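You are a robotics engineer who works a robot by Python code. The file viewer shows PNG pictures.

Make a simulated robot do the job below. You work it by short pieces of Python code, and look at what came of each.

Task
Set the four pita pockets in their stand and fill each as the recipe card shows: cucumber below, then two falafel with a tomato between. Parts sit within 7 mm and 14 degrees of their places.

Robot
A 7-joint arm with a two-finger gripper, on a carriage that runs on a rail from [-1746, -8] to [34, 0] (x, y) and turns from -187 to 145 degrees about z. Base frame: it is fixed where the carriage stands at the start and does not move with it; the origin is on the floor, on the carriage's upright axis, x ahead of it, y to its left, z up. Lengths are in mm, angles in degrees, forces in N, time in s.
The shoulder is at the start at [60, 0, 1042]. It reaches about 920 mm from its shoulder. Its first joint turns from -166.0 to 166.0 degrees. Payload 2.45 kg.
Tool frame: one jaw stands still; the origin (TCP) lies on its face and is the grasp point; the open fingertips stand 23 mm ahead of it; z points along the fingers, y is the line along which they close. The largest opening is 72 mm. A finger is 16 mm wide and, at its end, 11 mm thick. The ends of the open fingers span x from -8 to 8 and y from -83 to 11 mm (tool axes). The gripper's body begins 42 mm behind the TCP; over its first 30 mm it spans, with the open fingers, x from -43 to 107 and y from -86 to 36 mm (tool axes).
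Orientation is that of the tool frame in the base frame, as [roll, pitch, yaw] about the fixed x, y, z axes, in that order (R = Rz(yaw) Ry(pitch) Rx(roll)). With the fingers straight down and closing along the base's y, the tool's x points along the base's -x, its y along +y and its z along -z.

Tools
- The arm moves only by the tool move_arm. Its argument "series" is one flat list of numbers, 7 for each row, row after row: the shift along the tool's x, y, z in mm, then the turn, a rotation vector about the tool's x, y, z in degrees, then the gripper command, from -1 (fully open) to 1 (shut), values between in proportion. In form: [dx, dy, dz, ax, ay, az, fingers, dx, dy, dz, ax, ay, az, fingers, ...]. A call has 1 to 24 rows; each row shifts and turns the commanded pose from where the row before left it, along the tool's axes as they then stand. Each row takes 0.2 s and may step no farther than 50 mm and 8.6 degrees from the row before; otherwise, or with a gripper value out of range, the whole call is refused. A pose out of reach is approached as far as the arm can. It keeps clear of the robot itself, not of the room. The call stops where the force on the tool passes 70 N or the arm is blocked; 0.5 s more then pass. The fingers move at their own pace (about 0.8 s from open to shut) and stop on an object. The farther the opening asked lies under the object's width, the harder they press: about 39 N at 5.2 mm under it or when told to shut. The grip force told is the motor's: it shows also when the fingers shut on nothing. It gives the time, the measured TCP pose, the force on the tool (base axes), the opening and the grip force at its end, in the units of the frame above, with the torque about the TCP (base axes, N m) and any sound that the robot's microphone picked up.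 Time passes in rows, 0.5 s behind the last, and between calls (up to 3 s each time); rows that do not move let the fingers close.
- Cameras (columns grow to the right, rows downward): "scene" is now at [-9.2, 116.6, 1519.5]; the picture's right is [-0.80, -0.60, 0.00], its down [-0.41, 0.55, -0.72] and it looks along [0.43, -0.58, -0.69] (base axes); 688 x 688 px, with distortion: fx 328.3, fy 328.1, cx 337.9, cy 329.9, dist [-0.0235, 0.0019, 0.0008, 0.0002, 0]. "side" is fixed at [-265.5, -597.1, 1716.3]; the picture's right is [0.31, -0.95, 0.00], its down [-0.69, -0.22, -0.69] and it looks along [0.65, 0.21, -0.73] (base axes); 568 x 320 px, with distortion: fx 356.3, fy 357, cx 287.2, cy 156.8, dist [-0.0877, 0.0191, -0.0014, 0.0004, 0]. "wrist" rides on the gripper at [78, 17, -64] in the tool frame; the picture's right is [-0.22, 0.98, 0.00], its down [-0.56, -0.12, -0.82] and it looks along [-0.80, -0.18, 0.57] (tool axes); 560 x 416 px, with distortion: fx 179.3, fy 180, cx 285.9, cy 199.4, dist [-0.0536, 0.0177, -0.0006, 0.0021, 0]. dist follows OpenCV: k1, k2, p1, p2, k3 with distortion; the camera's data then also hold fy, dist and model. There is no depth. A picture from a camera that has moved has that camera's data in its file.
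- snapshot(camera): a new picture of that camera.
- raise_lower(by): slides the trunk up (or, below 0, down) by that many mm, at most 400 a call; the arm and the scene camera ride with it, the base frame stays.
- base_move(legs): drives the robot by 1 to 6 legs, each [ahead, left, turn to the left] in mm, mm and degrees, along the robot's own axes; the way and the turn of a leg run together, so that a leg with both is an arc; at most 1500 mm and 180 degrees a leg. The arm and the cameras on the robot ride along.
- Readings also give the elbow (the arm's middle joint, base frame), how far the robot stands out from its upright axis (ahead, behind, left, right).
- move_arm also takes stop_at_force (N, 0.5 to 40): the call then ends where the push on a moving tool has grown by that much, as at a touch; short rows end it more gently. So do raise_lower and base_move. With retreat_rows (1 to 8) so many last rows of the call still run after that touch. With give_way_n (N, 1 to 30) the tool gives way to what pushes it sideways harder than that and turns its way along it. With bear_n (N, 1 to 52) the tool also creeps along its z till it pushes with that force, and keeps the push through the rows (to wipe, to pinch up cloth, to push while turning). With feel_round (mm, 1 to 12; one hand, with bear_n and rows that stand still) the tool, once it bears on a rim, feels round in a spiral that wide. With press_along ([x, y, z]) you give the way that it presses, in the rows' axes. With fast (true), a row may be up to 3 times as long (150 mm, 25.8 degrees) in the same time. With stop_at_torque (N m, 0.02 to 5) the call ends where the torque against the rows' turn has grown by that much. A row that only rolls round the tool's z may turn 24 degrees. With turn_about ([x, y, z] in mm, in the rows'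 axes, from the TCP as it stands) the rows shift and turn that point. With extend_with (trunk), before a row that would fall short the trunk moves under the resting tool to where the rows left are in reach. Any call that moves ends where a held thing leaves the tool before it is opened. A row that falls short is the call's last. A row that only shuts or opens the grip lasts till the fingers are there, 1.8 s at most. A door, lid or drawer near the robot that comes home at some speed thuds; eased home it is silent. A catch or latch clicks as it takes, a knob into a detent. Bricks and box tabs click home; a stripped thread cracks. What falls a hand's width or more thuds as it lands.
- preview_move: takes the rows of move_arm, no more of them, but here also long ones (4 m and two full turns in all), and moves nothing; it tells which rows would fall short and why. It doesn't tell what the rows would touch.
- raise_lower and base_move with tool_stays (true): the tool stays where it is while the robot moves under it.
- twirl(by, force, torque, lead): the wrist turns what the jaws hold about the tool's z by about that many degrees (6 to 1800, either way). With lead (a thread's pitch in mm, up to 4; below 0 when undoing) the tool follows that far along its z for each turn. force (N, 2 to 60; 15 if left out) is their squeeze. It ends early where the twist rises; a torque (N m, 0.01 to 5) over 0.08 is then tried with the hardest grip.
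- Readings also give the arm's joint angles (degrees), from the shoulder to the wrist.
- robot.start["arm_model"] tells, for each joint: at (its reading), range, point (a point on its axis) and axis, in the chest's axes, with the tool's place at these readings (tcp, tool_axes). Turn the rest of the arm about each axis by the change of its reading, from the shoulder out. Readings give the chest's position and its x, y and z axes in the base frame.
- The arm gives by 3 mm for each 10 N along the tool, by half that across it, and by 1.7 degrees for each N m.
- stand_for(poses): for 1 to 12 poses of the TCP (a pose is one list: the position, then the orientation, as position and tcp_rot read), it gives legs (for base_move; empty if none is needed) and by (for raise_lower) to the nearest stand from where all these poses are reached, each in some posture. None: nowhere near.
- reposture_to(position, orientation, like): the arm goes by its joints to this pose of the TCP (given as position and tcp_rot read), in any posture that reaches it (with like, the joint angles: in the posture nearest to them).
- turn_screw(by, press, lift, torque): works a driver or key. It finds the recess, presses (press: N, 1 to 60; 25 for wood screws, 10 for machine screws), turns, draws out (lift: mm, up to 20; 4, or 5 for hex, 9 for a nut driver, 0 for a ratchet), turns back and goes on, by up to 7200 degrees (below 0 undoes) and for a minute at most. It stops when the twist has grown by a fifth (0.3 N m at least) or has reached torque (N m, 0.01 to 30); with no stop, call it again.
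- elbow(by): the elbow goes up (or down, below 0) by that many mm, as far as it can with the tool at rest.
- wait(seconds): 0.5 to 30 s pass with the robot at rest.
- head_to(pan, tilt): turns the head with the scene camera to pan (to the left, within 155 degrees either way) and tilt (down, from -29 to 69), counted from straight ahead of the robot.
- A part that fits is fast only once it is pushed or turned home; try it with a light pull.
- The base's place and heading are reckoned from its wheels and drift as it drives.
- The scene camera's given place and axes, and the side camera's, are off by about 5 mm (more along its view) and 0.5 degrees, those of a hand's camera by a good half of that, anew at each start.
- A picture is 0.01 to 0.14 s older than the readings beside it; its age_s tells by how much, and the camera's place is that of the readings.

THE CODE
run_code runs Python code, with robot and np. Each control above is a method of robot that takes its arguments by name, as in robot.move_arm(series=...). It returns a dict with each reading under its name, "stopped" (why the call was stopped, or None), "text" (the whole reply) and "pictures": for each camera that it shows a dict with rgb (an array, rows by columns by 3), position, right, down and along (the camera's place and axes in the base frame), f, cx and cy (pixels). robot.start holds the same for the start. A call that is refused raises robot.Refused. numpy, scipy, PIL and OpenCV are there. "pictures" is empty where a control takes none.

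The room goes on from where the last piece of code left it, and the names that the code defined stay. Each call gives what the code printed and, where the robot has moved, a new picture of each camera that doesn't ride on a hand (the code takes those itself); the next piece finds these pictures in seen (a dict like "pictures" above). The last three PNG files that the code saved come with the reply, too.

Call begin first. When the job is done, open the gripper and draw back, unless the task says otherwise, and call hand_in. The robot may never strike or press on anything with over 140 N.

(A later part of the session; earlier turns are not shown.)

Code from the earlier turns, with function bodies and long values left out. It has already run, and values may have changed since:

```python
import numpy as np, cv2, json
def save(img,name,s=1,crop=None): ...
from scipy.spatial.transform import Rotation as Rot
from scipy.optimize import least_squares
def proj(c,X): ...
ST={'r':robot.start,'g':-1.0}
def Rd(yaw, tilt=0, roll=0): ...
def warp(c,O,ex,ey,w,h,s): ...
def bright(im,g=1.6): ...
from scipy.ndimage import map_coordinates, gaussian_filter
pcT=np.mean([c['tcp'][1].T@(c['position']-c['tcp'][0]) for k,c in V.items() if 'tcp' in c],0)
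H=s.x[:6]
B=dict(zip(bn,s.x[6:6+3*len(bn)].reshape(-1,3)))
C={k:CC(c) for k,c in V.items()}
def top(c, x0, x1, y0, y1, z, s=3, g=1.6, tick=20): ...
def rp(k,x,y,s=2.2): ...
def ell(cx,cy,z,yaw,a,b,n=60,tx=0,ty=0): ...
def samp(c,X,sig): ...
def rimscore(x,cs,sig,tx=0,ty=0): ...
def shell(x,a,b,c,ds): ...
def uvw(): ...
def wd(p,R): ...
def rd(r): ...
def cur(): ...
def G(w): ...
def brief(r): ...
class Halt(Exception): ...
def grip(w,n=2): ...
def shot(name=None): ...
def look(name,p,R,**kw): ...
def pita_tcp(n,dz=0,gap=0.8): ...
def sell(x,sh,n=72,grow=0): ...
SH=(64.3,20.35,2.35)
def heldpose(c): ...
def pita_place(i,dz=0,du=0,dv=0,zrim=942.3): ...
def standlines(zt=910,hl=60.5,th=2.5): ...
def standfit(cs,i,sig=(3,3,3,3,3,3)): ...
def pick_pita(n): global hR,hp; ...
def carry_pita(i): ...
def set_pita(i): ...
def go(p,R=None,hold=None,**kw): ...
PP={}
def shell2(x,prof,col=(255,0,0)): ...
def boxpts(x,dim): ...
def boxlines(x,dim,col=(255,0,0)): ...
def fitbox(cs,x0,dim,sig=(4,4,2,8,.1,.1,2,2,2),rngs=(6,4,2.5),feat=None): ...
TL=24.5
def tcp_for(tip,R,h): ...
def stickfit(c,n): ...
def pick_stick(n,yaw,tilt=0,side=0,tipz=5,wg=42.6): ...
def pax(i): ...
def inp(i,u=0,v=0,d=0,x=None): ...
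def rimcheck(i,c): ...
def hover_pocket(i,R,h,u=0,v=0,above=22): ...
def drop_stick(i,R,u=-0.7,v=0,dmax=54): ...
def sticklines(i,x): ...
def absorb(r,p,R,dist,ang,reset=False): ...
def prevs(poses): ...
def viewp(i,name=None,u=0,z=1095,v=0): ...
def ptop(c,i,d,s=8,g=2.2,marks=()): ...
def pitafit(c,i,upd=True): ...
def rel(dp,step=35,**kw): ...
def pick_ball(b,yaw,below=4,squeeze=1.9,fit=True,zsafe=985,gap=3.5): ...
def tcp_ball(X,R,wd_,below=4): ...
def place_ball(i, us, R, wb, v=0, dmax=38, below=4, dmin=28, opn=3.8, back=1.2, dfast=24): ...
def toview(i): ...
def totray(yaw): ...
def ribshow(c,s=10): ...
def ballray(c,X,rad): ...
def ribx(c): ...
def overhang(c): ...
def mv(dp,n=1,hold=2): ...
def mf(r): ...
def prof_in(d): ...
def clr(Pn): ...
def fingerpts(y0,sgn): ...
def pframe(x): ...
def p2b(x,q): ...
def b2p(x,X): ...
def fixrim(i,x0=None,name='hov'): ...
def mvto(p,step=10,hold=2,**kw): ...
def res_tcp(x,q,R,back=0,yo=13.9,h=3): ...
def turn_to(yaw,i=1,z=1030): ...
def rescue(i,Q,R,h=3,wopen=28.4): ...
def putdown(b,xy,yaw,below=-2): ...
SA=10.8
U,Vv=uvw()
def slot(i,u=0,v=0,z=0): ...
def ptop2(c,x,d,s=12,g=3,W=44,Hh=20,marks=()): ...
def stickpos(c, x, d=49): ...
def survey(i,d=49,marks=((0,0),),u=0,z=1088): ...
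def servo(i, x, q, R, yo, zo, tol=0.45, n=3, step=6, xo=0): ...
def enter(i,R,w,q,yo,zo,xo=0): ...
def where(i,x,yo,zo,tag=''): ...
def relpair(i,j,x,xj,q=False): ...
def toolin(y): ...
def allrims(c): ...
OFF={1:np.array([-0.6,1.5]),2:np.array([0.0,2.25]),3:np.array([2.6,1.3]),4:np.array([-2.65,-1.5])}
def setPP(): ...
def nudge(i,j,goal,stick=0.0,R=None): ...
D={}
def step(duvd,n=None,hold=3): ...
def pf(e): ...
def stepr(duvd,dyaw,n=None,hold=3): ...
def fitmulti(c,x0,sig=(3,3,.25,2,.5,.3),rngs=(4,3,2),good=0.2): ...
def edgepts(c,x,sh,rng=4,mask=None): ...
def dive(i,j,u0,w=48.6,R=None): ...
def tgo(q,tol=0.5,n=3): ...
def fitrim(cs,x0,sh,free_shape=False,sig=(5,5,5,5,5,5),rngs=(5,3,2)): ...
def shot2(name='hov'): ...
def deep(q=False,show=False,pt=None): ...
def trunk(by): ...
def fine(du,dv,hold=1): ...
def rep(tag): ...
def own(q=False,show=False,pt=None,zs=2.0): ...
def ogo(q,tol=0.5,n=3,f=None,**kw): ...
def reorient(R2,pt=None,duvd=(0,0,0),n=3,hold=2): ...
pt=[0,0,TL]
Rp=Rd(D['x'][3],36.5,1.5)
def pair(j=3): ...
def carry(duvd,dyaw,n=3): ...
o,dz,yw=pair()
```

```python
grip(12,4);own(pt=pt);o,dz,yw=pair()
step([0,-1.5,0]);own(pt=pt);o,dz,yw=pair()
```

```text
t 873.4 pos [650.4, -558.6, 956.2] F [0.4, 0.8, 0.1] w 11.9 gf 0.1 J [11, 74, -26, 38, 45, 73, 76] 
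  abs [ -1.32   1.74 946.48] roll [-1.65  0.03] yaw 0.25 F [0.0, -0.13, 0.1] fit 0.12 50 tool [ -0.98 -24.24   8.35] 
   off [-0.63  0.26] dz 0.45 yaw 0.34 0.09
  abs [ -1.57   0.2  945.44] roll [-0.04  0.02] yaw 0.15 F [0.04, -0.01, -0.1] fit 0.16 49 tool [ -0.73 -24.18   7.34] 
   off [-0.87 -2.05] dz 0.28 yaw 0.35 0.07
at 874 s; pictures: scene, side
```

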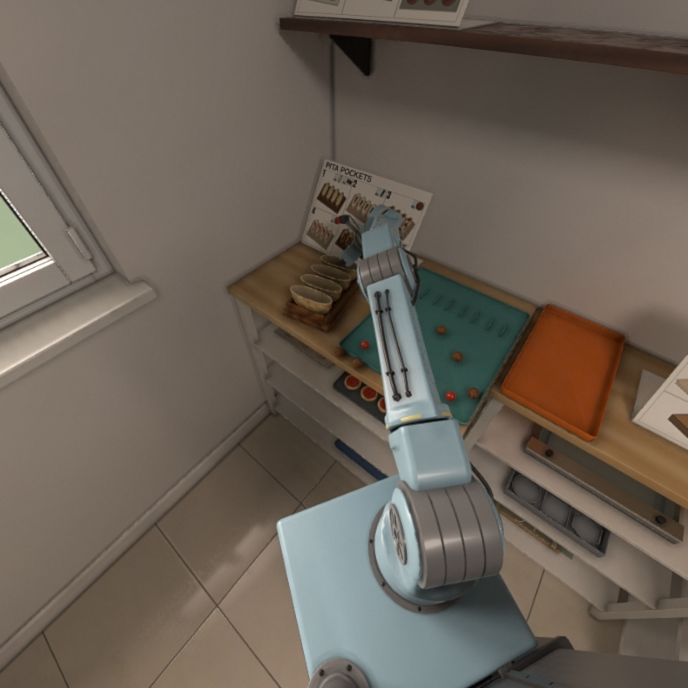

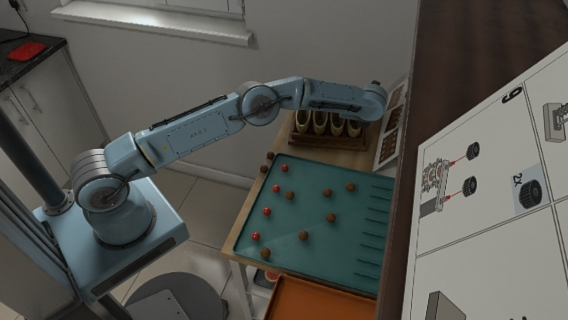

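```python
own(pt=pt,q=True);print(D['tx'])
grip(8,2);grip(1.0,4);own(pt=pt);o0,dz,yw=pair()
step([0,0,-2.2]);D['x'][2]+=1.5;own(pt=pt);o,dz,yw=pair()
```

```text
[ -0.78 -24.2    7.25]
t 875.1 pos [651.1, -560.4, 957.3] F [0.1, 0.5, 0.2] w 8.0 gf 0.1 J [11, 74, -27, 37, 45, 74, 76] 
t 876.5 pos [651.0, -560.2, 957.4] F [-0.9, 0.5, 0.7] w 4.4 gf 36.3 J [11, 74, -27, 37, 45, 74, 76] 
  abs [ -1.12   0.04 944.22] roll [ 0.11 -0.07] yaw -0.05 F [-0.09, 0.12, 0.19] fit 0.19 52 tool [ -1.09 -24.     6.12] 
   off [-0.27 -1.83] dz -0.98 yaw 0.07 0.11
  abs [ -1.06   0.07 946.13] roll [ 0.14 -0.06] yaw -0.13 F [0.39, -0.12, -0.28] fit 0.17 52 tool [ -1.1  -24.07   5.82] 
   off [-0.94 -1.06] dz 0.94 yaw -0.04 0.11
at 878 s; pictures: scene, side
```

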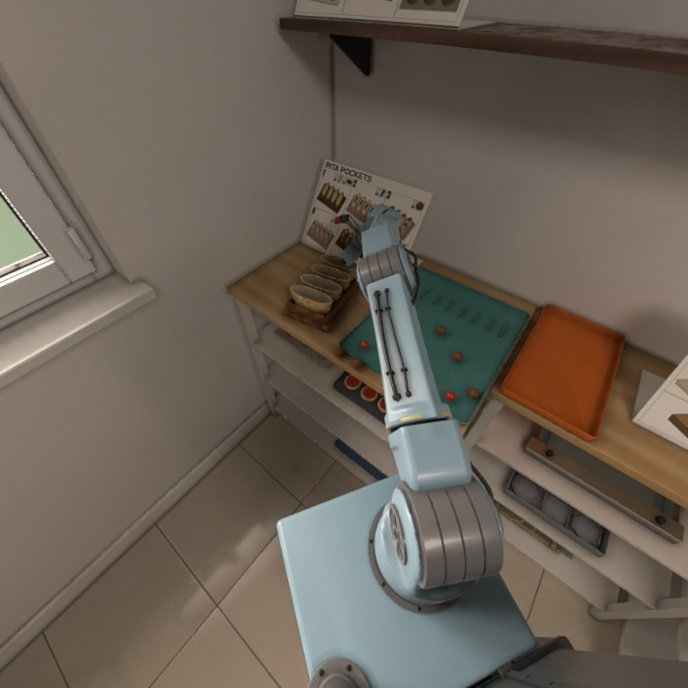

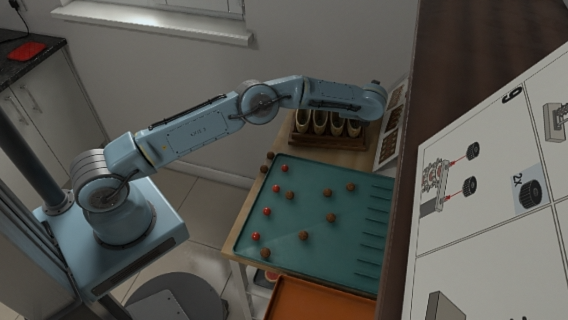

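```python
def foot():
    c=C['hov'];best=None
    for r0 in (0,-2,2):
        x0=D['x'].copy();x0[4]=r0;x,_,e,m=fitrim([c],x0,SH,sig=(3,3,3,2,3,1.5),rngs=(4,3,2))
        if best is None or e<best[1]:best=(x,e)
    x,e=best;y0=PP[3].copy();y0[:3]+=D['x'][:3]-PP[4][:3];y,_,_=fitmulti(c,y0,sig=(3,3,2,2,.3,.3),rngs=(5,3,2))
    f=x[:3]+Rot.from_euler('xyz',[x[4],x[5],x[3]],degrees=True).as_matrix()@[0,0,-65]
    d=(f-slot(4))-(y[:3]-slot(3));o=OFF[3]+[d@U,d@Vv];print('   foot',o.round(2),'z',(d[2]+65).round(2),'roll',x[4:].round(2),round(e,2));return o
o=foot();carry([0.1-o[0],-0.5-o[1],0.3],0,n=2);own(pt=pt);pair();o=foot()
```

```text
foot [-0.33 -0.86] z 1.04 roll [ 0.2  -0.94] 0.14
  abs [ -0.54   0.54 945.59] roll [ 0.17 -0.09] yaw -0.21 F [0.04, -0.03, -0.74] fit 0.18 55 tool [ -1.17 -24.19   5.58] 
   off [-0.91 -0.98] dz 0.7 yaw -0.11 0.09
   foot [-0.07  0.35] z 0.24 roll [ 1.07 -0.93] 0.17
at 879 s; pictures: scene, side
```

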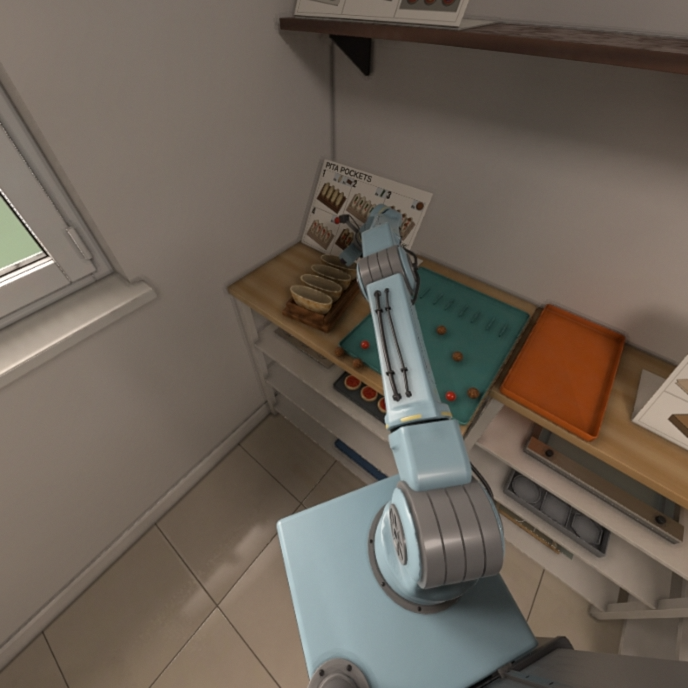

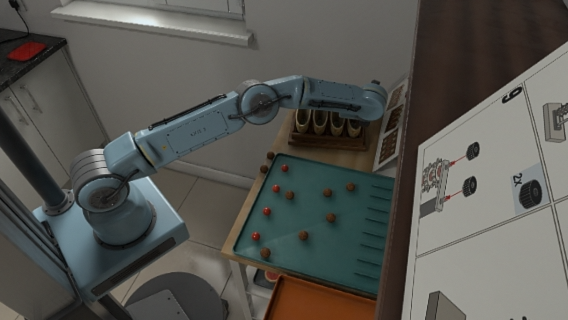

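```python
carry([1.0,0.2,0.4],0,n=1);own(pt=pt);pair()
grip(12,4);step([0,-2.0,0]);own(pt=pt);o,dz,yw=pair()
```

```text
abs [  0.47   0.77 945.  ] roll [ 0.2  -0.09] yaw -0.11 F [0.37, 0.16, -0.16] fit 0.2 54 tool [ -1.21 -24.22   5.39] 
   off [ 0.63 -1.32] dz 0.5 yaw -0.14 0.12
t 880.6 pos [652.1, -558.9, 958.5] F [-0.6, -0.5, -0.1] w 12.0 gf 0.0 J [11, 74, -27, 37, 45, 74, 76] 
  abs [ -0.34  -1.25 945.62] roll [-0.07  0.03] yaw 0.14 F [0.16, -0.07, 0.09] fit 0.12 47 tool [ -0.55 -24.19   6.03] 
   off [-0.06 -3.23] dz 0.24 yaw 0.25 0.12
at 882 s; pictures: scene, side
```

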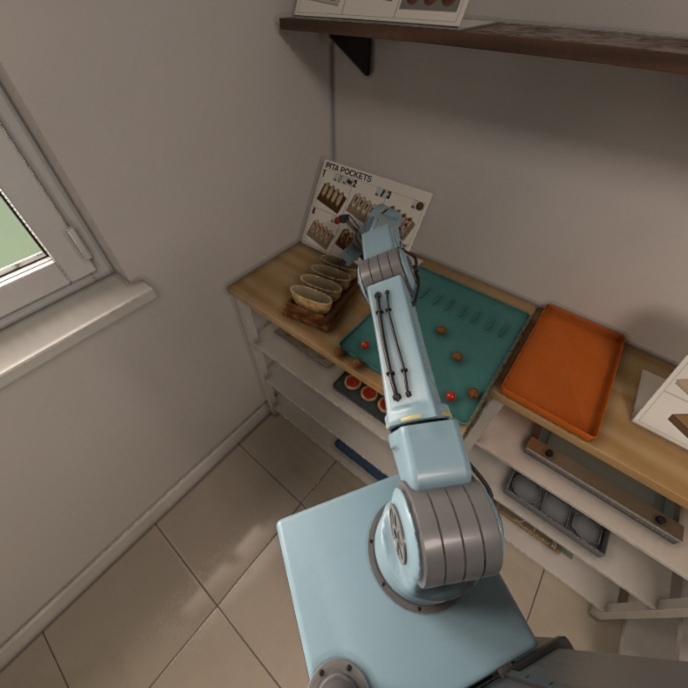

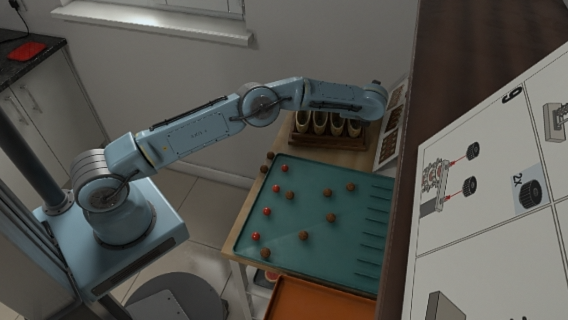

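```python
step([0,-2.0,0]);own(pt=pt,show=True);o,dz,yw=pair();foot()
```

```text
abs [ -0.34  -1.07 945.56] roll [ 0.04 -0.02] yaw 0.18 F [0.0, 0.0, 0.24] fit 0.13 50 tool [ -0.53 -26.34   5.95] 
   off [ 0.05 -3.18] dz 0.04 yaw 0.17 0.1
   foot [ 0.29 -3.3 ] z 0.1 roll [-0.09 -0.41] 0.12
at 883 s; pictures: scene, side, w.png
```

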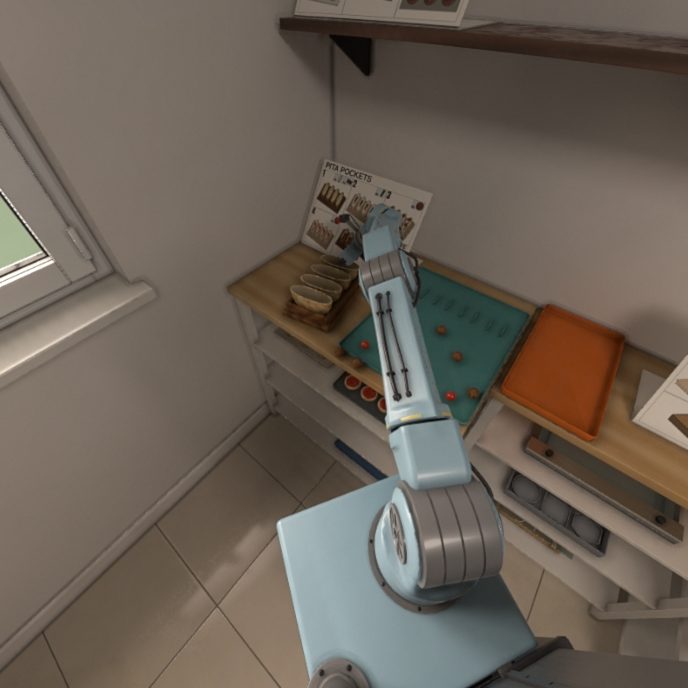

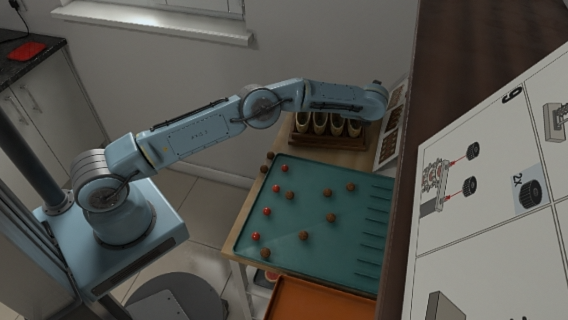

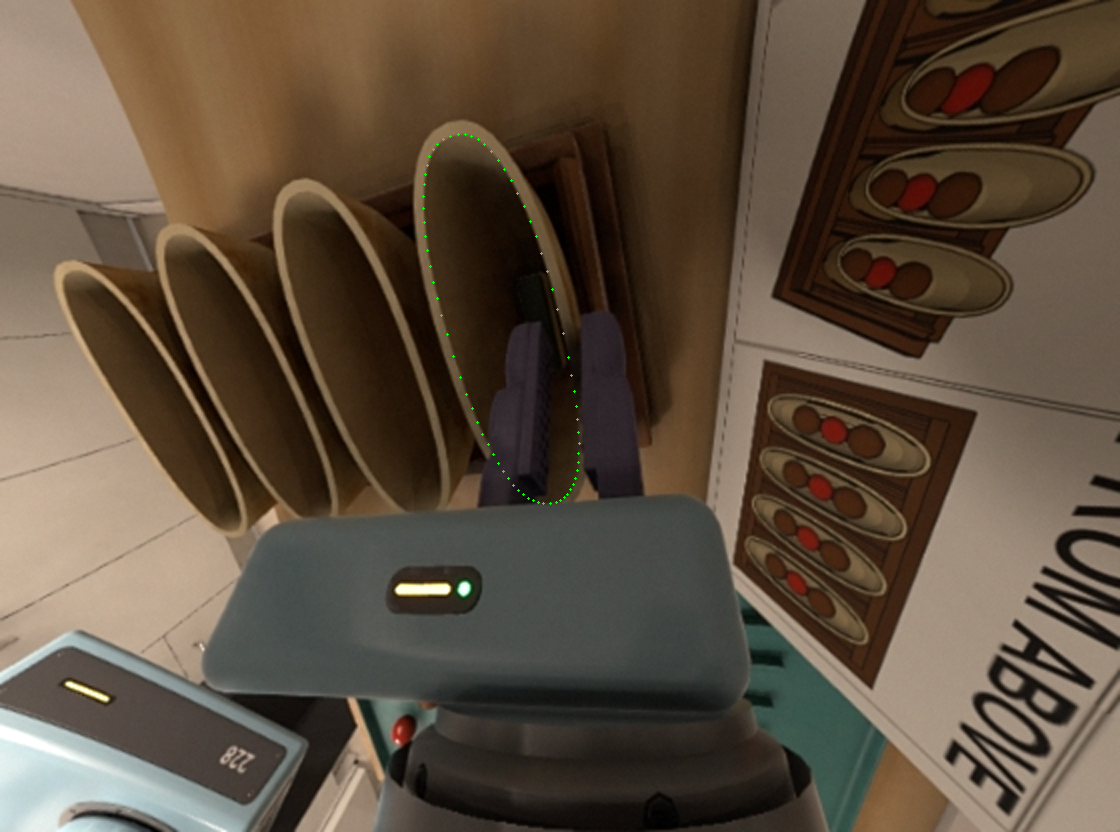

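```python
step([0,1.8,0.5]);own(pt=pt)
grip(8,2);grip(1.0,4);own(pt=pt);o,dz,yw=pair()
step([0,0,-2.0]);D['x'][2]+=1.5;own(pt=pt);o,dz,yw=pair()
for k in range(4):
    e=np.array([0.7,1.5])-o
    if np.abs(e).max()<0.5 and dz<1.0:break
    carry([e[0],e[1],dz-0.5],SA-yw if abs(SA-yw)>0.8 else 0,n=2);own(pt=pt,q=True);o,dz,yw=pair()
grip(12,4);step([0,-4.0,0]);own(pt=pt);o,dz,yw=pair()
```

```text
abs [ -0.28  -1.43 945.12] roll [-0.19  0.05] yaw 0.19 F [0.01, -0.28, -0.04] fit 0.13 47 tool [ -0.6  -24.21   6.02] 
t 884.7 pos [652.4, -561.0, 958.2] F [0.5, 0.2, 1.2] w 8.1 gf 0.0 J [11, 75, -27, 36, 45, 74, 76] 
t 886.1 pos [652.4, -561.0, 958.1] F [0.2, 0.9, -0.1] w 4.1 gf 36.4 J [11, 75, -27, 36, 45, 74, 76] 
  abs [  0.17  -1.55 944.25] roll [ 0.05 -0.05] yaw -0.09 F [-0.11, 0.0, -0.03] fit 0.19 54 tool [ -0.94 -24.09   5.14] 
   off [ 0.46 -2.55] dz -0.94 yaw -0.02 0.12
  abs [  0.31  -1.48 946.06] roll [ 0.1  -0.04] yaw -0.28 F [0.29, -0.01, -0.11] fit 0.16 53 tool [ -1.   -24.19   4.96] 
   off [ 0.96 -3.47] dz 0.82 yaw -0.13 0.1
   off [0.32 1.39] dz 0.67 yaw -0.02 0.08
t 889.5 pos [651.2, -557.1, 959.7] F [-0.1, 0.3, -0.2] w 12.0 gf 0.1 J [11, 73, -26, 39, 45, 73, 76] 
  abs [ -0.44   1.18 945.07] roll [ 0.11 -0.04] yaw 0.07 F [0.26, -0.06, 0.19] fit 0.12 50 tool [ -0.61 -25.82   4.26] 
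   off [-0.1   0.12] dz -0.02 yaw 0.05 0.1
at 891 s; pictures: scene, side
```

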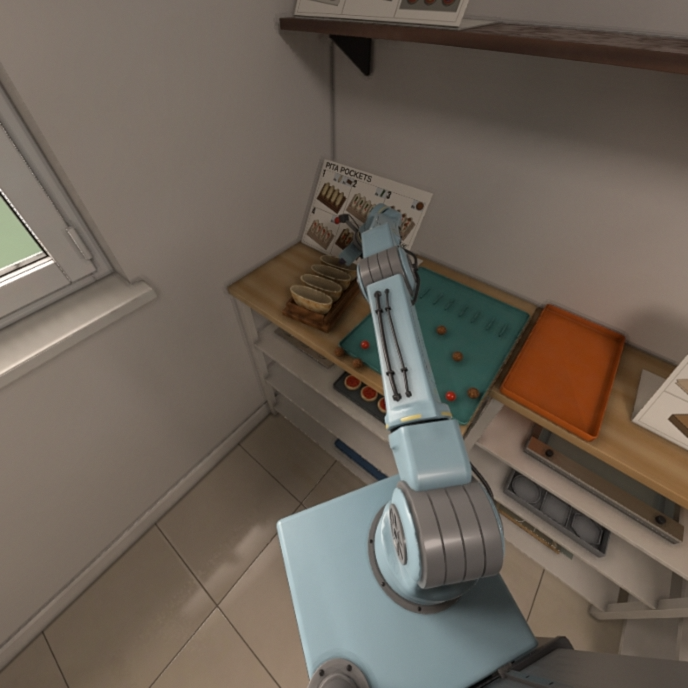

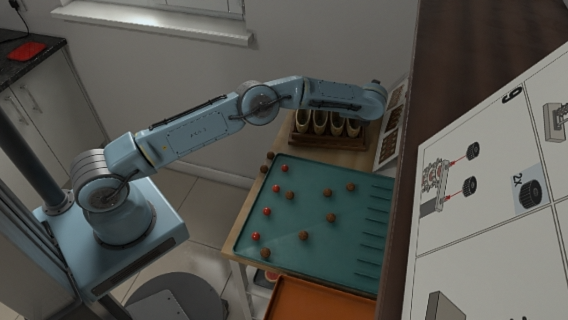

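```python
OFF[4]=o.copy();PP[4][3]=yw;setPP()
p,R=cur();mv(-R[:,2]*45,5);ST['P']=1.5;ST['Pr']=0.05
go(slot(2,-60,0,1030),Rd(20,10),q=True)
dive(1,2,-1.5)
```

```text
err [-1.66 -1.12 -1.04] [-0.2  -0.16  0.04]
  at [-1.5, 0, 15] err [-0.11 -0.98 -0.65] F [0.06, -0.32, -0.15] fit 0.12 63
  at [-1.5, 0, 32] err [ 0.18 -0.96  0.74] F [-0.41, 0.11, 0.36] fit 0.09 61
  at [-1.5, 0, 45] err [-0.54  0.02 -0.14] F [-0.07, 0.57, -0.31] fit 0.13 62
  off [-0.09  1.67] dz -0.18 roll [-0.16  0.05] [0.07 0.07] dyaw -0.84 F [-0.07, 0.57, -0.31] fit 0.12 62 0.17 tool [-2.07  0.12 44.86] ty [-2.47 57.52 45.04]
at 908 s; pictures: scene, side, w.png
```

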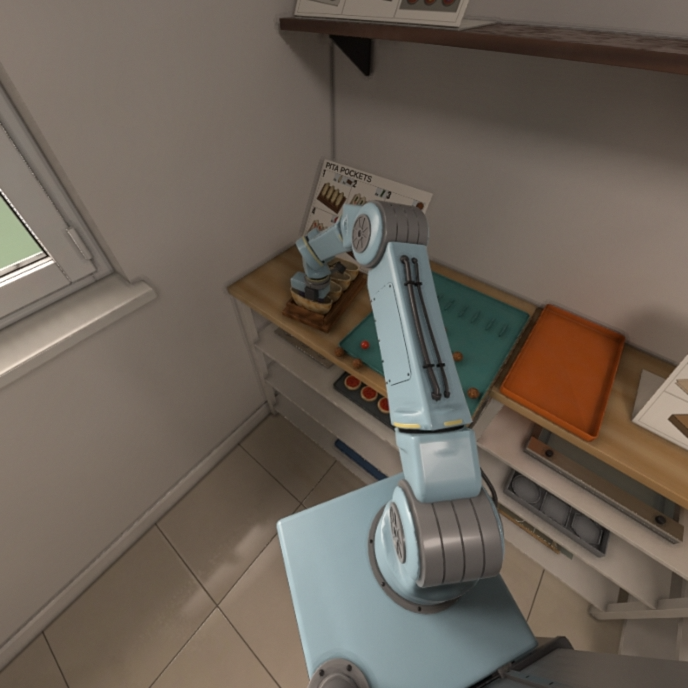

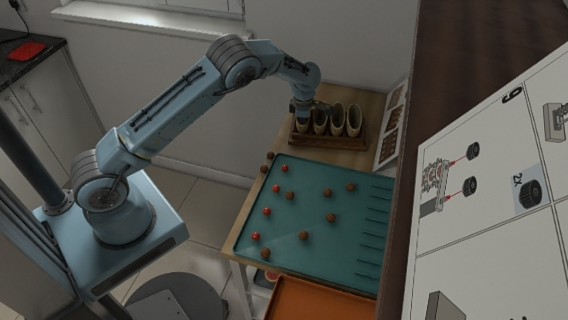

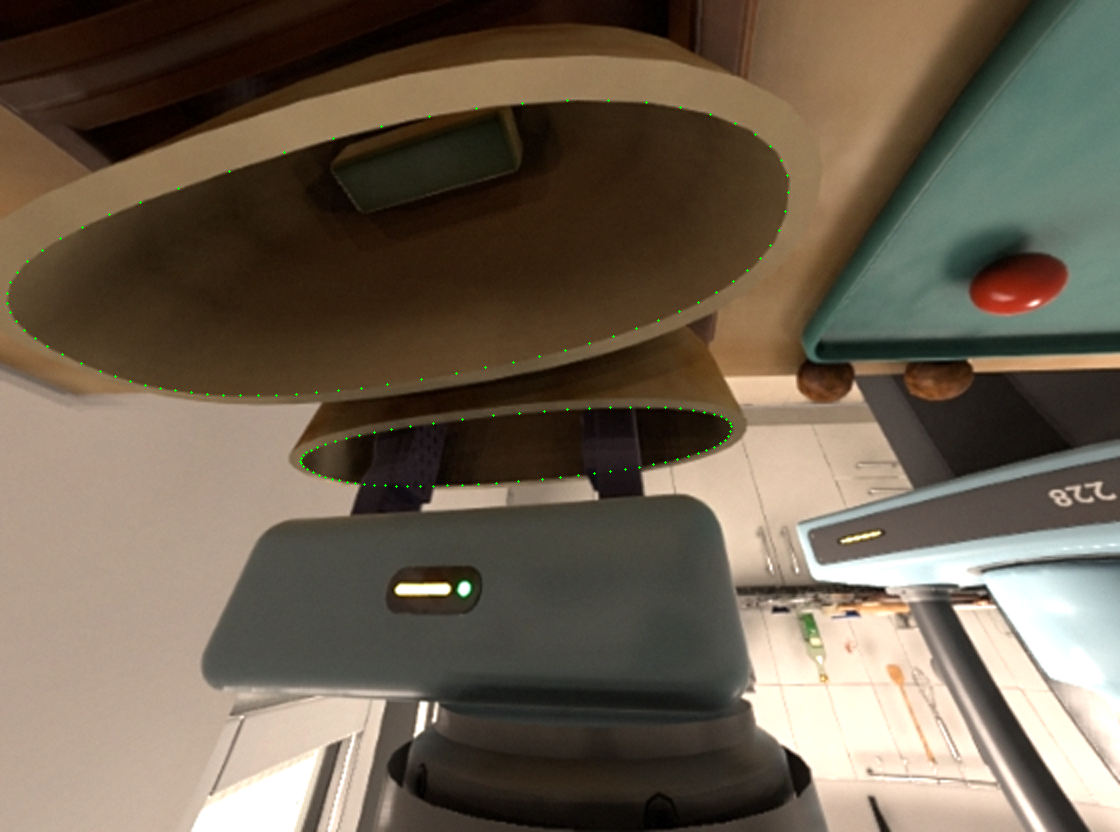

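```python
tgo([-1.5,0,47.5],0.55,3);step([0,0,2.6]);deep()
step(np.array([-0.5,-0.9,53.3])-D['tx']);deep()
```

```text
off [-0.15  1.6 ] dz -0.15 roll [-0.18  0.1 ] [0.08 0.14] dyaw -0.78 F [0.21, -0.02, -0.19] fit 0.14 63 0.17 tool [-0.62 -0.2  47.69] ty [-1.03 57.11 47.83] 
  off [-0.12  1.6 ] dz -0.08 roll [-0.06  0.04] [0.11 0.03] dyaw -0.66 F [0.2, 0.19, 0.22] fit 0.14 63 0.17 tool [-1.13  0.73 47.7 ] ty [-1.52 58.05 47.78] 
  off [-0.12  1.61] dz -0.17 roll [-0.25  0.1 ] [0.12 0.09] dyaw -0.71 F [0.0, 0.2, 0.1] fit 0.14 63 0.15 tool [-1.23 -0.05 47.07] ty [-1.65 57.28 47.24] 
  off [-0.08  1.56] dz -0.08 roll [-0.12  0.07] [0.1  0.04] dyaw -0.63 F [0.02, 0.21, 0.19] fit 0.11 53 0.13 tool [-2.23 -0.4  49.89] ty [-2.58 56.88 49.97] 
  off [-0.05  1.68] dz -0.2 roll [-0.14  0.16] [0.09 0.13] dyaw -0.7 F [0.33, 0.1, 0.33] fit 0.13 48 0.16 tool [-1.15 -0.71 52.95] ty [-1.52 56.68 53.15]
at 913 s; pictures: scene, side
```

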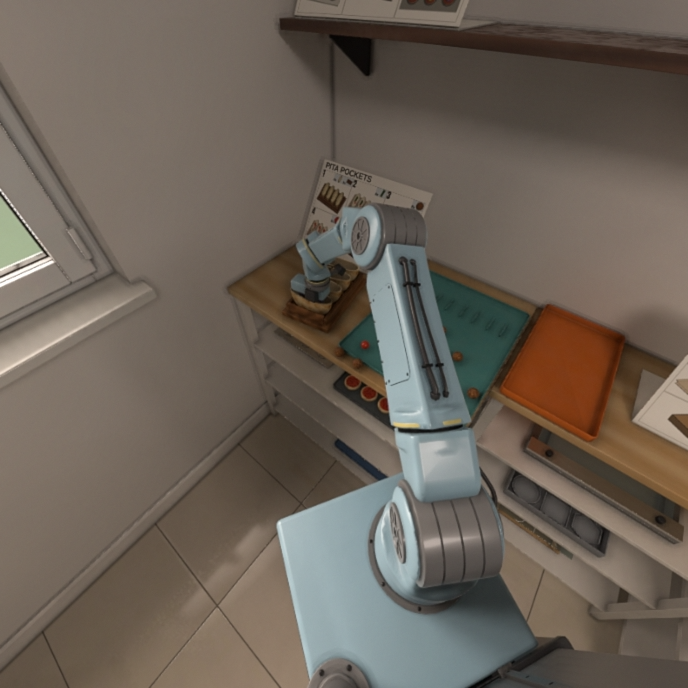

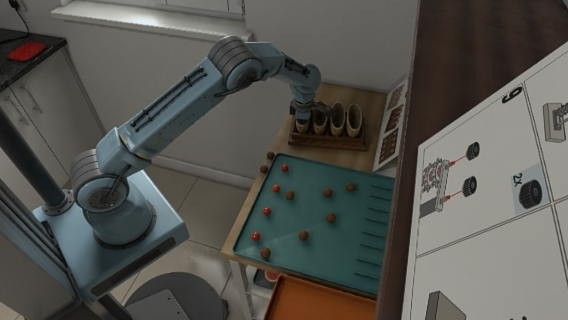

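```python
step([0.7,-1.7,0.2]);deep();print('foot',D['off'][1]+65*np.sin(np.radians(D['x'][4])))
```

```text
off [-0.02 -0.93] dz 0.12 roll [2.13 0.  ] [0.06 0.06] dyaw -1.33 F [-0.05, 0.18, 0.73] fit 0.13 47 0.16 tool [-0.01  0.19 53.82] ty [-0.36 54.96 53.7 ] 
foot 1.4893905437942803
at 914 s; pictures: scene, side
```

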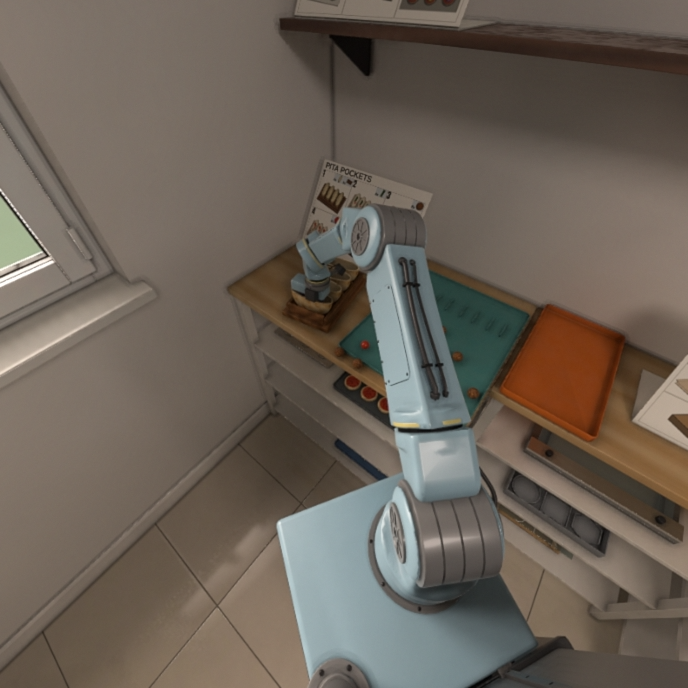

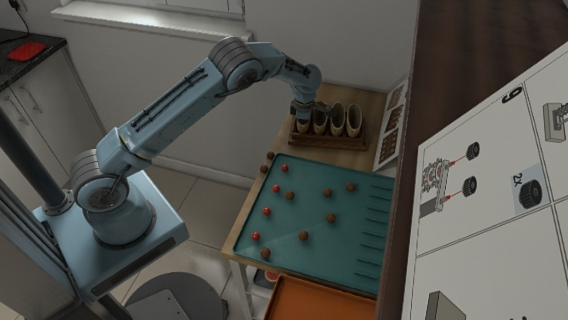

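```python
step([0,-0.9,-0.7]);deep();print('foot',D['off'][1]+65*np.sin(np.radians(D['x'][4])))
```

```text
off [ 0.27 -1.74] dz 0.04 roll [1.83 0.09] [0.05 0.11] dyaw -1.74 F [-0.37, -0.09, 0.77] fit 0.13 50 0.16 tool [ 0.55 -0.62 52.68] ty [ 0.46 53.32 52.64] 
foot 0.3312518325043885
at 915 s; pictures: scene, side
```

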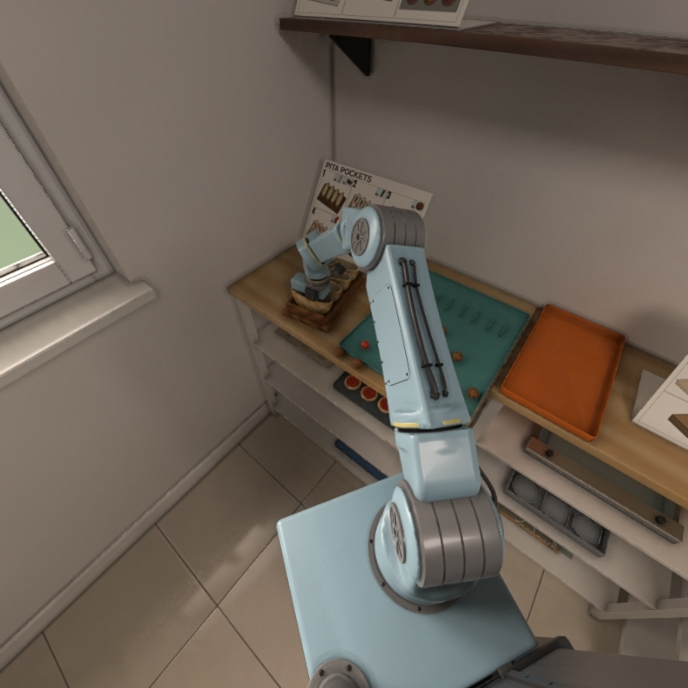

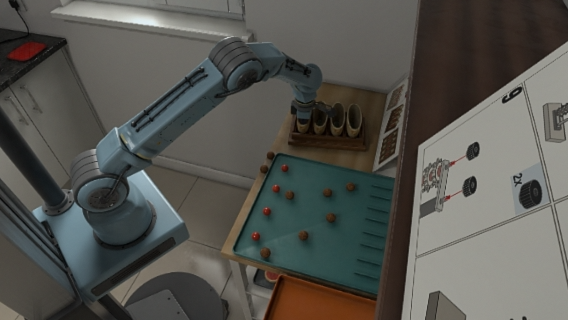

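```python
step([-0.6,1.8,-1.5]);deep()
step([0,0,-5]);deep();OFF[1]=D['off'].copy();PP[1][3]=PP[2][3]+D['x'][3]-D['y'][3];setPP()
mv([0,0,75],6);ST['P']=1.5;ST['Pr']=0.05
turn_to(10,2);go(slot(2,-50,0,1020),Rd(SA,28),q=True)
def survey(i,d=49,marks=((0,0),),u=0,v=0,z=1088,upd=True):
    R=Rd(SA,28);p=slot(i,u,v,z)-R@(pcT+H[:3]);go(p,R,q=True,w=72);c=shot2('V%d'%i)
    x,e,n=fitmulti(c,PP[i],sig=(4,4,2,2,.15,.15),rngs=(6,4,2));dd=x[:3]-slot(i);c['x']=x
    print('pita',i,np.array([dd@U,dd@Vv,dd[2]]),'yaw',round(x[3]-SA,1),x[4:].round(2),round(e,2),n,'stick',stickpos(c,x))
    return c,x,ptop2(c,x,d,marks=marks)
SV={i:[] for i in (1,2,3,4)}
for i in (1,2,3,4):
    for z,u in ((1088,0),(1084,-4),(1090,4)):
        c,x,im=survey(i,z=z,u=u);SV[i].append(c)
    if i in (2,3):allrims(c)
```

```text
off [ 0.47 -0.15] dz -0.08 roll [-0.12  0.11] [0.01 0.07] dyaw -1.06 F [-0.46, -0.02, -0.51] fit 0.13 52 0.15 tool [-0.89  0.01 50.4 ] ty [-0.75 55.58 50.47] 
  off [ 0.47 -0.05] dz -0.19 roll [-0.14  0.12] [-0.    0.08] dyaw -1.23 F [-0.21, 0.1, -0.18] fit 0.12 63 0.17 tool [-0.41 -0.94 46.47] ty [-0.36 54.72 46.66] 
pita 1 [  0.25  -0.67 945.76] yaw -1.0 [-0.  0.] 0.12 47 stick [-0.3  0.5 46.2 13. ]
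pita 1 [  0.4    0.03 946.11] yaw -1.0 [0. 0.] 0.12 46 stick [-0.2  0.1 45.6 13.4]
pita 1 [ -0.73  -0.34 945.89] yaw -1.0 [ 0. -0.] 0.13 51 stick [-0.2  0.1 46.  13.4]
pita 2 [ -2.37   1.58 946.44] yaw 0.1 [0. 0.] 0.14 51 stick [ 0.8  0.2 46.4 14.4]
pita 2 [ -0.97   1.1  946.6 ] yaw 0.3 [0.   0.01] 0.14 45 stick [ 0.6  0.2 46.4 14.4]
pita 2 [  0.05   1.19 946.05] yaw 0.2 [0. 0.] 0.12 52 stick [ 0.7  0.1 46.6 14.2]
   all [[-0.2, 0.6], [0.1, 1.2], [-0.4, -0.5], [-0.3, 1.0]] [np.float64(0.12), np.float64(0.12), np.float64(0.12), np.float64(0.11)]
pita 3 [ -0.95  -1.26 943.83] yaw -0.0 [-0.  0.] 0.16 50 stick [ 0.1  0.4 46.6 14. ]
pita 3 [ -0.8   -1.23 944.11] yaw 0.0 [-0.  0.] 0.14 47 stick [ 0.2  0.3 45.6 13.8]
pita 3 [ -1.51  -1.04 944.54] yaw -0.0 [-0.   -0.01] 0.16 54 stick [ 0.2  0.4 46.4 14. ]
   all [[-1.1, 0.2], [-0.8, 0.7], [-1.5, -1.0], [-1.4, 0.2]] [np.float64(0.1), np.float64(0.12), np.float64(0.15), np.float64(0.14)]
pita 4 [ -1.22   0.98 944.1 ] yaw 0.1 [-0. -0.] 0.13 51 stick [-0.1  0.4 47.  14. ]
pita 4 [ -1.48   1.02 944.1 ] yaw 0.2 [0. 0.] 0.12 47 stick [ 0.2  0.4 46.  14. ]
pita 4 [ -1.12  -0.26 944.54] yaw 0.0 [ 0. -0.] 0.15 53 stick [ 0.4  0.3 46.  13.8]
at 938 s; pictures: scene, side
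```

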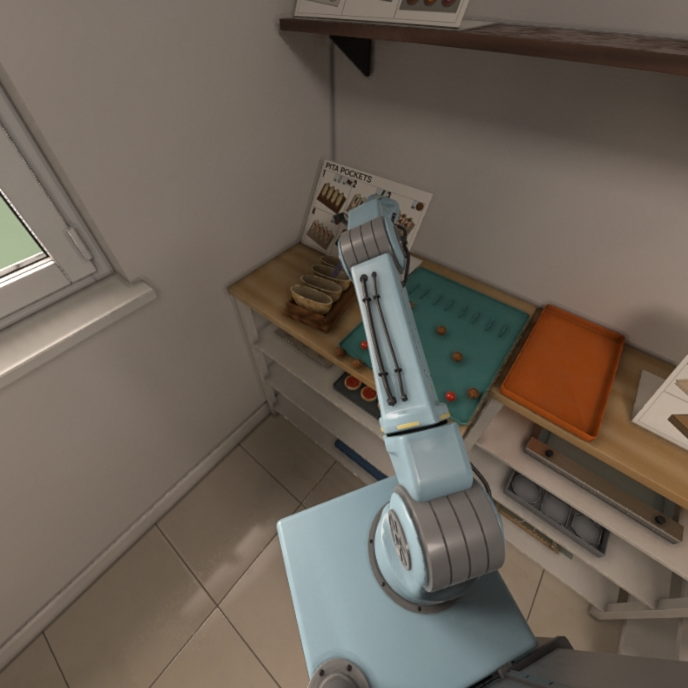

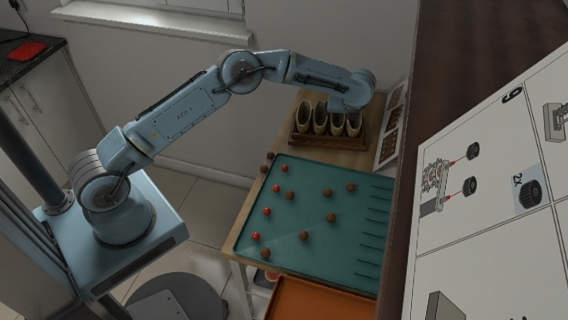

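```python
STK={1:-0.23,2:0.7,3:0.17,4:0.17}
ims=[]
for i,sg in ((1,1),(4,-1)):
    c=SV[i][0];x=c['x'].copy();x[3]=SA;o,M=pframe(x);s=5
    print(i,b2p(x,c['position']))
    im=bright(warp(c,p2b(x,[-90,sg*70,45]),M[:,0],-sg*M[:,1],180,70,s),2.2)
    for v in range(0,70,10):cv2.line(im,(0,(70-v)*s),(20,(70-v)*s),(0,255,255),1)
    ims.append(im)
save(np.vstack(ims),'s.png',1.3)
save(cv2.resize(bright(SV[1][0]['rgb'],1.8),None,fx=2,fy=2,interpolation=cv2.INTER_CUBIC),'w.png')
```

```text
1 [   0.2     1.48 -141.8 ]
4 [   1.34   -0.56 -144.16]
at 938 s; pictures: s.png, w.png
```

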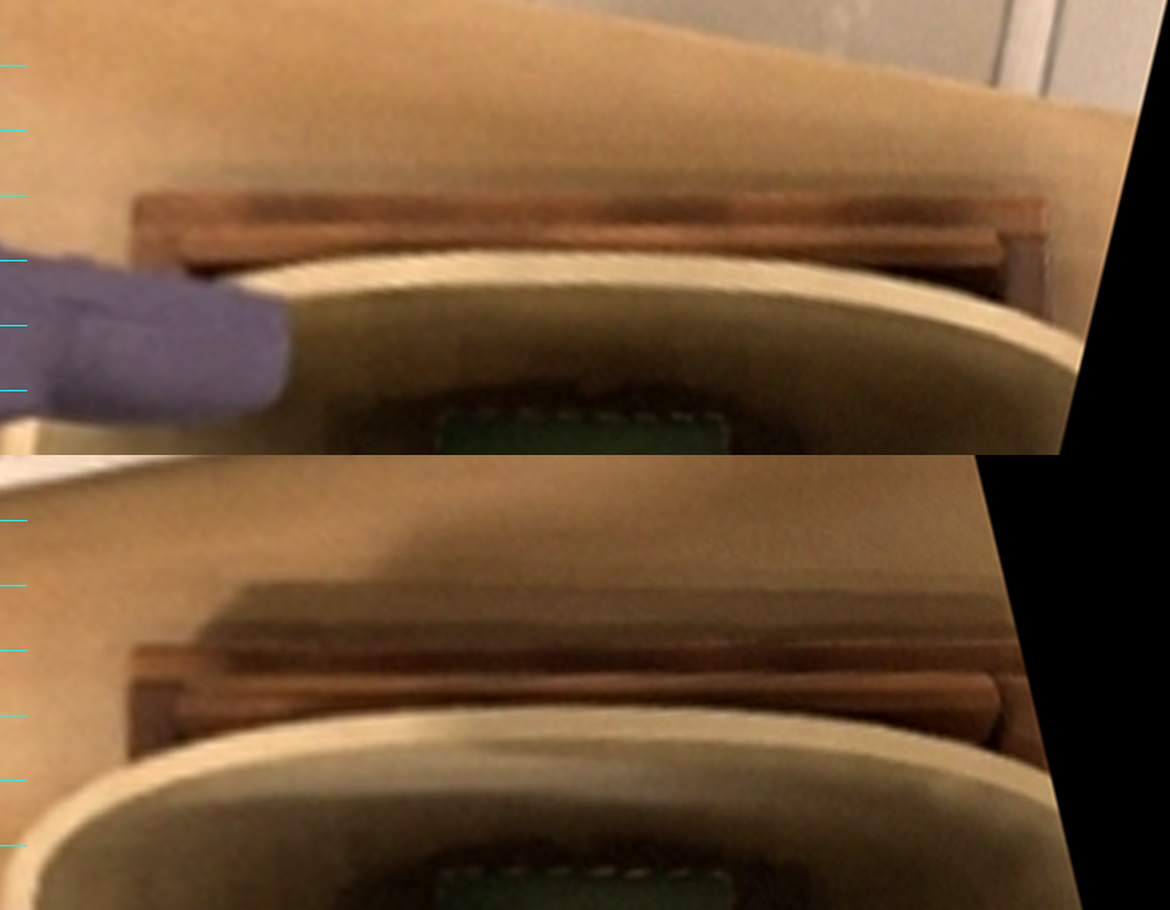

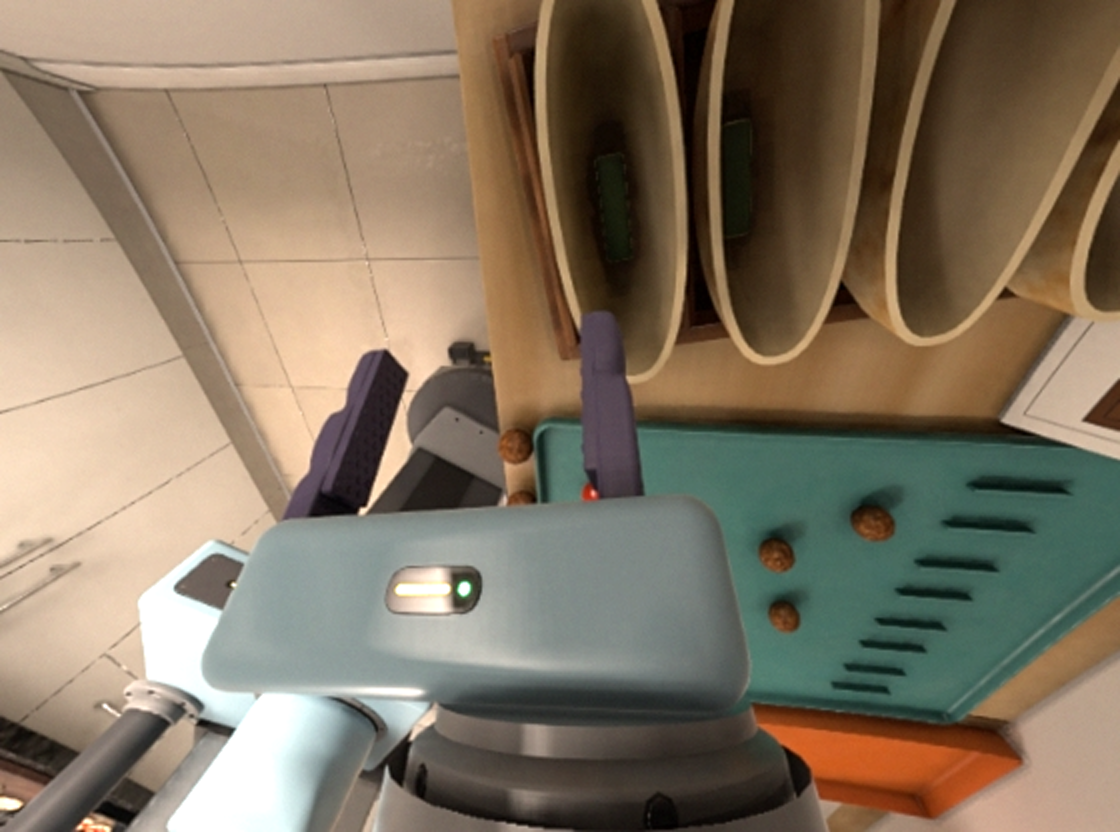

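```python
OFF[1]=np.array([0.0,0.0]);OFF[2]=np.array([0.35,0.55]);OFF[3]=np.array([-0.2,-1.1]);OFF[4]=np.array([-0.1,0.2])
PP[1][3]=SA-1.0;PP[2][3]=SA+0.2;PP[3][3]=SA;PP[4][3]=SA+0.1;setPP()
SIDE={1:1,2:1,3:-1,4:1};ZB=874.8
def seeball(X,rad=12.7,z=ZB,name='pb'):
    c=shot2(name);o,d,r_,n=ballray(c,X,rad);Y=o+d*(z-o[2])/d[2];p,R=c['tcp'];c['Y']=Y;c['ray']=(R.T@(o-p),R.T@d)
    return c,Y,R.T@(Y-p),r_,n
def go2(p,R,**kw): return go(p,R,q=True,**kw)
def approach(b,R,xo,below=3,gap=3.5,rad=12.7,z=ZB,zsafe=985):
    X=np.array([B[b][0],B[b][1],z]);bt=np.array([xo,-(rad+gap),TL-below]);t=X-R@bt
    p,_=cur()
    if p[2]<zsafe-5: go([p[0],p[1],zsafe],q=True)
    t1=t-45*R[:,2];go([t1[0],t1[1],max(zsafe,min(p[2],1010))],R,w=2*rad+2*gap+1,q=True);go2(t1,R)
    c,Y,q,r_,n=seeball(X,rad,z);print(b,'seen',Y,'r',round(r_,2),n);assert np.linalg.norm(Y-X)<5
    go2(Y-R@bt-18*R[:,2],R);c,Y,q,r_,n=seeball(Y,rad,z);print('  ',q,round(r_,2),n)
    go2(Y-R@bt,R,step=6);c,Y,q,r_,n=seeball(Y,rad,z);print('  ',q,round(r_,2),n,mf(ST['r']));B[b]=Y
    return c,Y,q
def snug(b,xo,below=3,g=0.6,rad=12.7,z=ZB,n=8,tolx=0.6):
    bt=np.array([xo,-(rad+g),TL-below]);Y=B[b]
    for k in range(n):
        c,Y,q,r_,m=seeball(Y,rad,z);e=q-bt
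        print('   ball in tool',q.round(2),round(r_,2),m)
        if abs(e[0])<tolx and -0.55<e[1]<0.4 and abs(e[2])<0.7 or k==n-1:break
        e=e*[1,0.75 if e[1]<-1.5 else 1,1]
        p,R=cur();go2(p+R@e,R,step=1.5)
    B[b]=Y;return c
def texrot(ca,cb,Xa,Xb,rad=12.6):
    def hp(c):
        g=np.log(c['rgb'][...,:2].astype(float).sum(2)+10);return gaussian_filter(g,0.6)-gaussian_filter(g,2.5)
    A,Bm=hp(ca),hp(cb);pa,Ra=ca['tcp'];pb,Rb=cb['tcp']
    n0=np.array(ca['position'])-Xa;n0/=np.linalg.norm(n0);e1=np.cross(n0,[0.3,.5,.1]);e1/=np.linalg.norm(e1);e2=np.cross(n0,e1)
    g=np.mgrid[-.72:.73:.04,-.72:.73:.04].reshape(2,-1).T;g=g[np.hypot(*g.T)<0.72];N=g[:,:1]*e1+g[:,1:]*e2+np.sqrt(1-(g**2).sum(1))[:,None]*n0
    uv=proj(ca,Xa+rad*N);va=map_coordinates(A,uv.T[::-1],order=3);Nt=N@Ra
    def res(w):
        uv=proj(cb,Xb+rad*(Nt@Rot.from_rotvec(np.radians(w)).as_matrix().T)@Rb.T);return map_coordinates(Bm,uv.T[::-1],order=3)-va
    s=min((least_squares(res,np.array(w0,float),diff_step=None,x_scale=1.0,loss='soft_l1',f_scale=0.03) for w0 in ([.1,.1,.1],[6,.1,.1],[-6,.1,.1],[.1,6,.1],[.1,-6,.1],[.1,.1,8],[.1,.1,-8])),key=lambda s:s.cost)
    return s.x.round(1),round(float(np.corrcoef(va,va+s.fun)[0,1]),2)
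def crop(c,s=6): return cv2.resize(bright(c['rgb'],1.5)[125:205,235:325],None,fx=s,fy=s,interpolation=cv2.INTER_CUBIC)
go(slot(2,-50,0,1030),Rd(SA+10,10),q=True);turn_to(280,1);go([520,-450,1020],Rd(280),q=True)
RF=Rd(280,0,13)
c,Y,q=approach('f4',RF,-3.0);ca=snug('f4',-3.0);save(crop(ca),'a.png')
```

```text
f4 seen [ 377.94 -511.99  874.8 ] r 13.41 72
   [ -4.75 -15.68  38.89] 13.37 62
   [ -0.89 -17.99  21.69] 13.47 52 None
   ball in tool [ -0.8  -17.9   21.66] 13.5 53
   ball in tool [ -1.66 -14.91  21.38] 13.42 51
   ball in tool [ -3.05 -13.47  21.73] 13.37 54
at 954 s; pictures: scene, side, a.png
```

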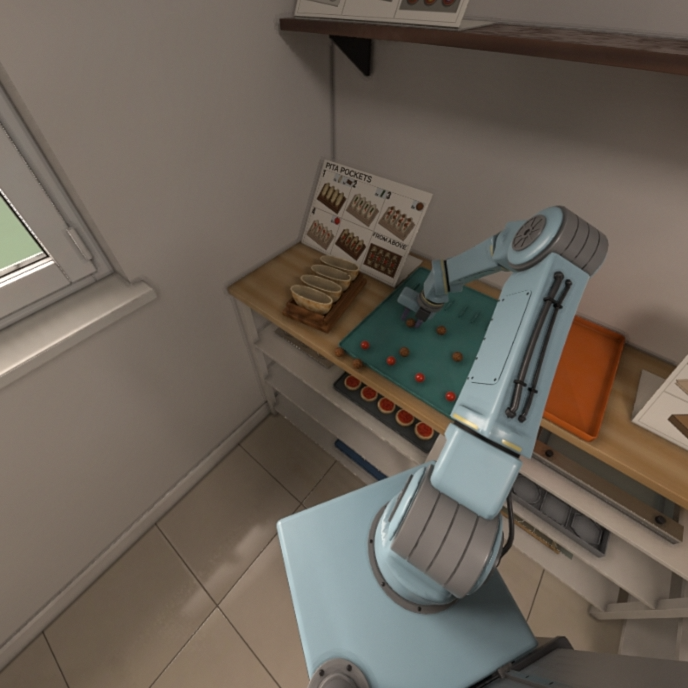

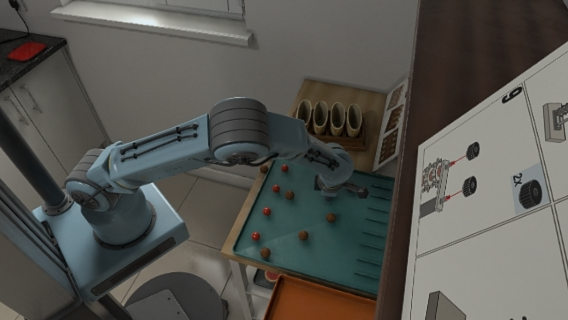

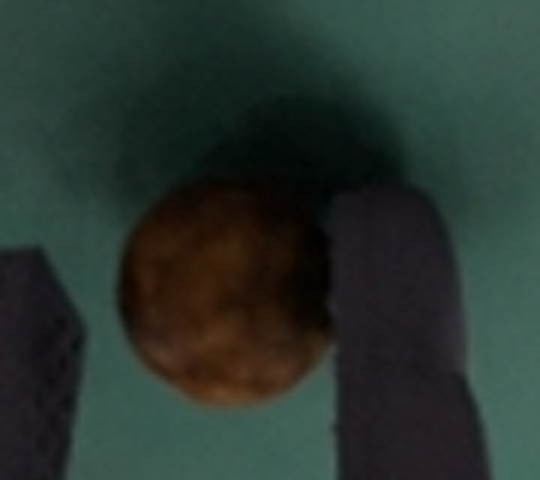

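```python
Ya=ca['Y'];r=grip(22.5,4);cb,Yb,q,r_,n=seeball(Ya);print(q,r_,n,texrot(ca,cb,Ya,Yb))
save(np.hstack([crop(ca),crop(cb)]),'a.png')
```

```text
t 955.4 pos [362.6, -519.6, 894.0] F [-0.2, -0.3, 1.3] w 25.1 gf 20.3 J [53, 55, 30, 95, -33, 36, -155] 
[ -2.66 -12.47  21.5 ] 13.386727286127122 40 (array([-0.3, -0. , -0.3]), 0.9)
at 955 s; pictures: scene, side, a.png
```

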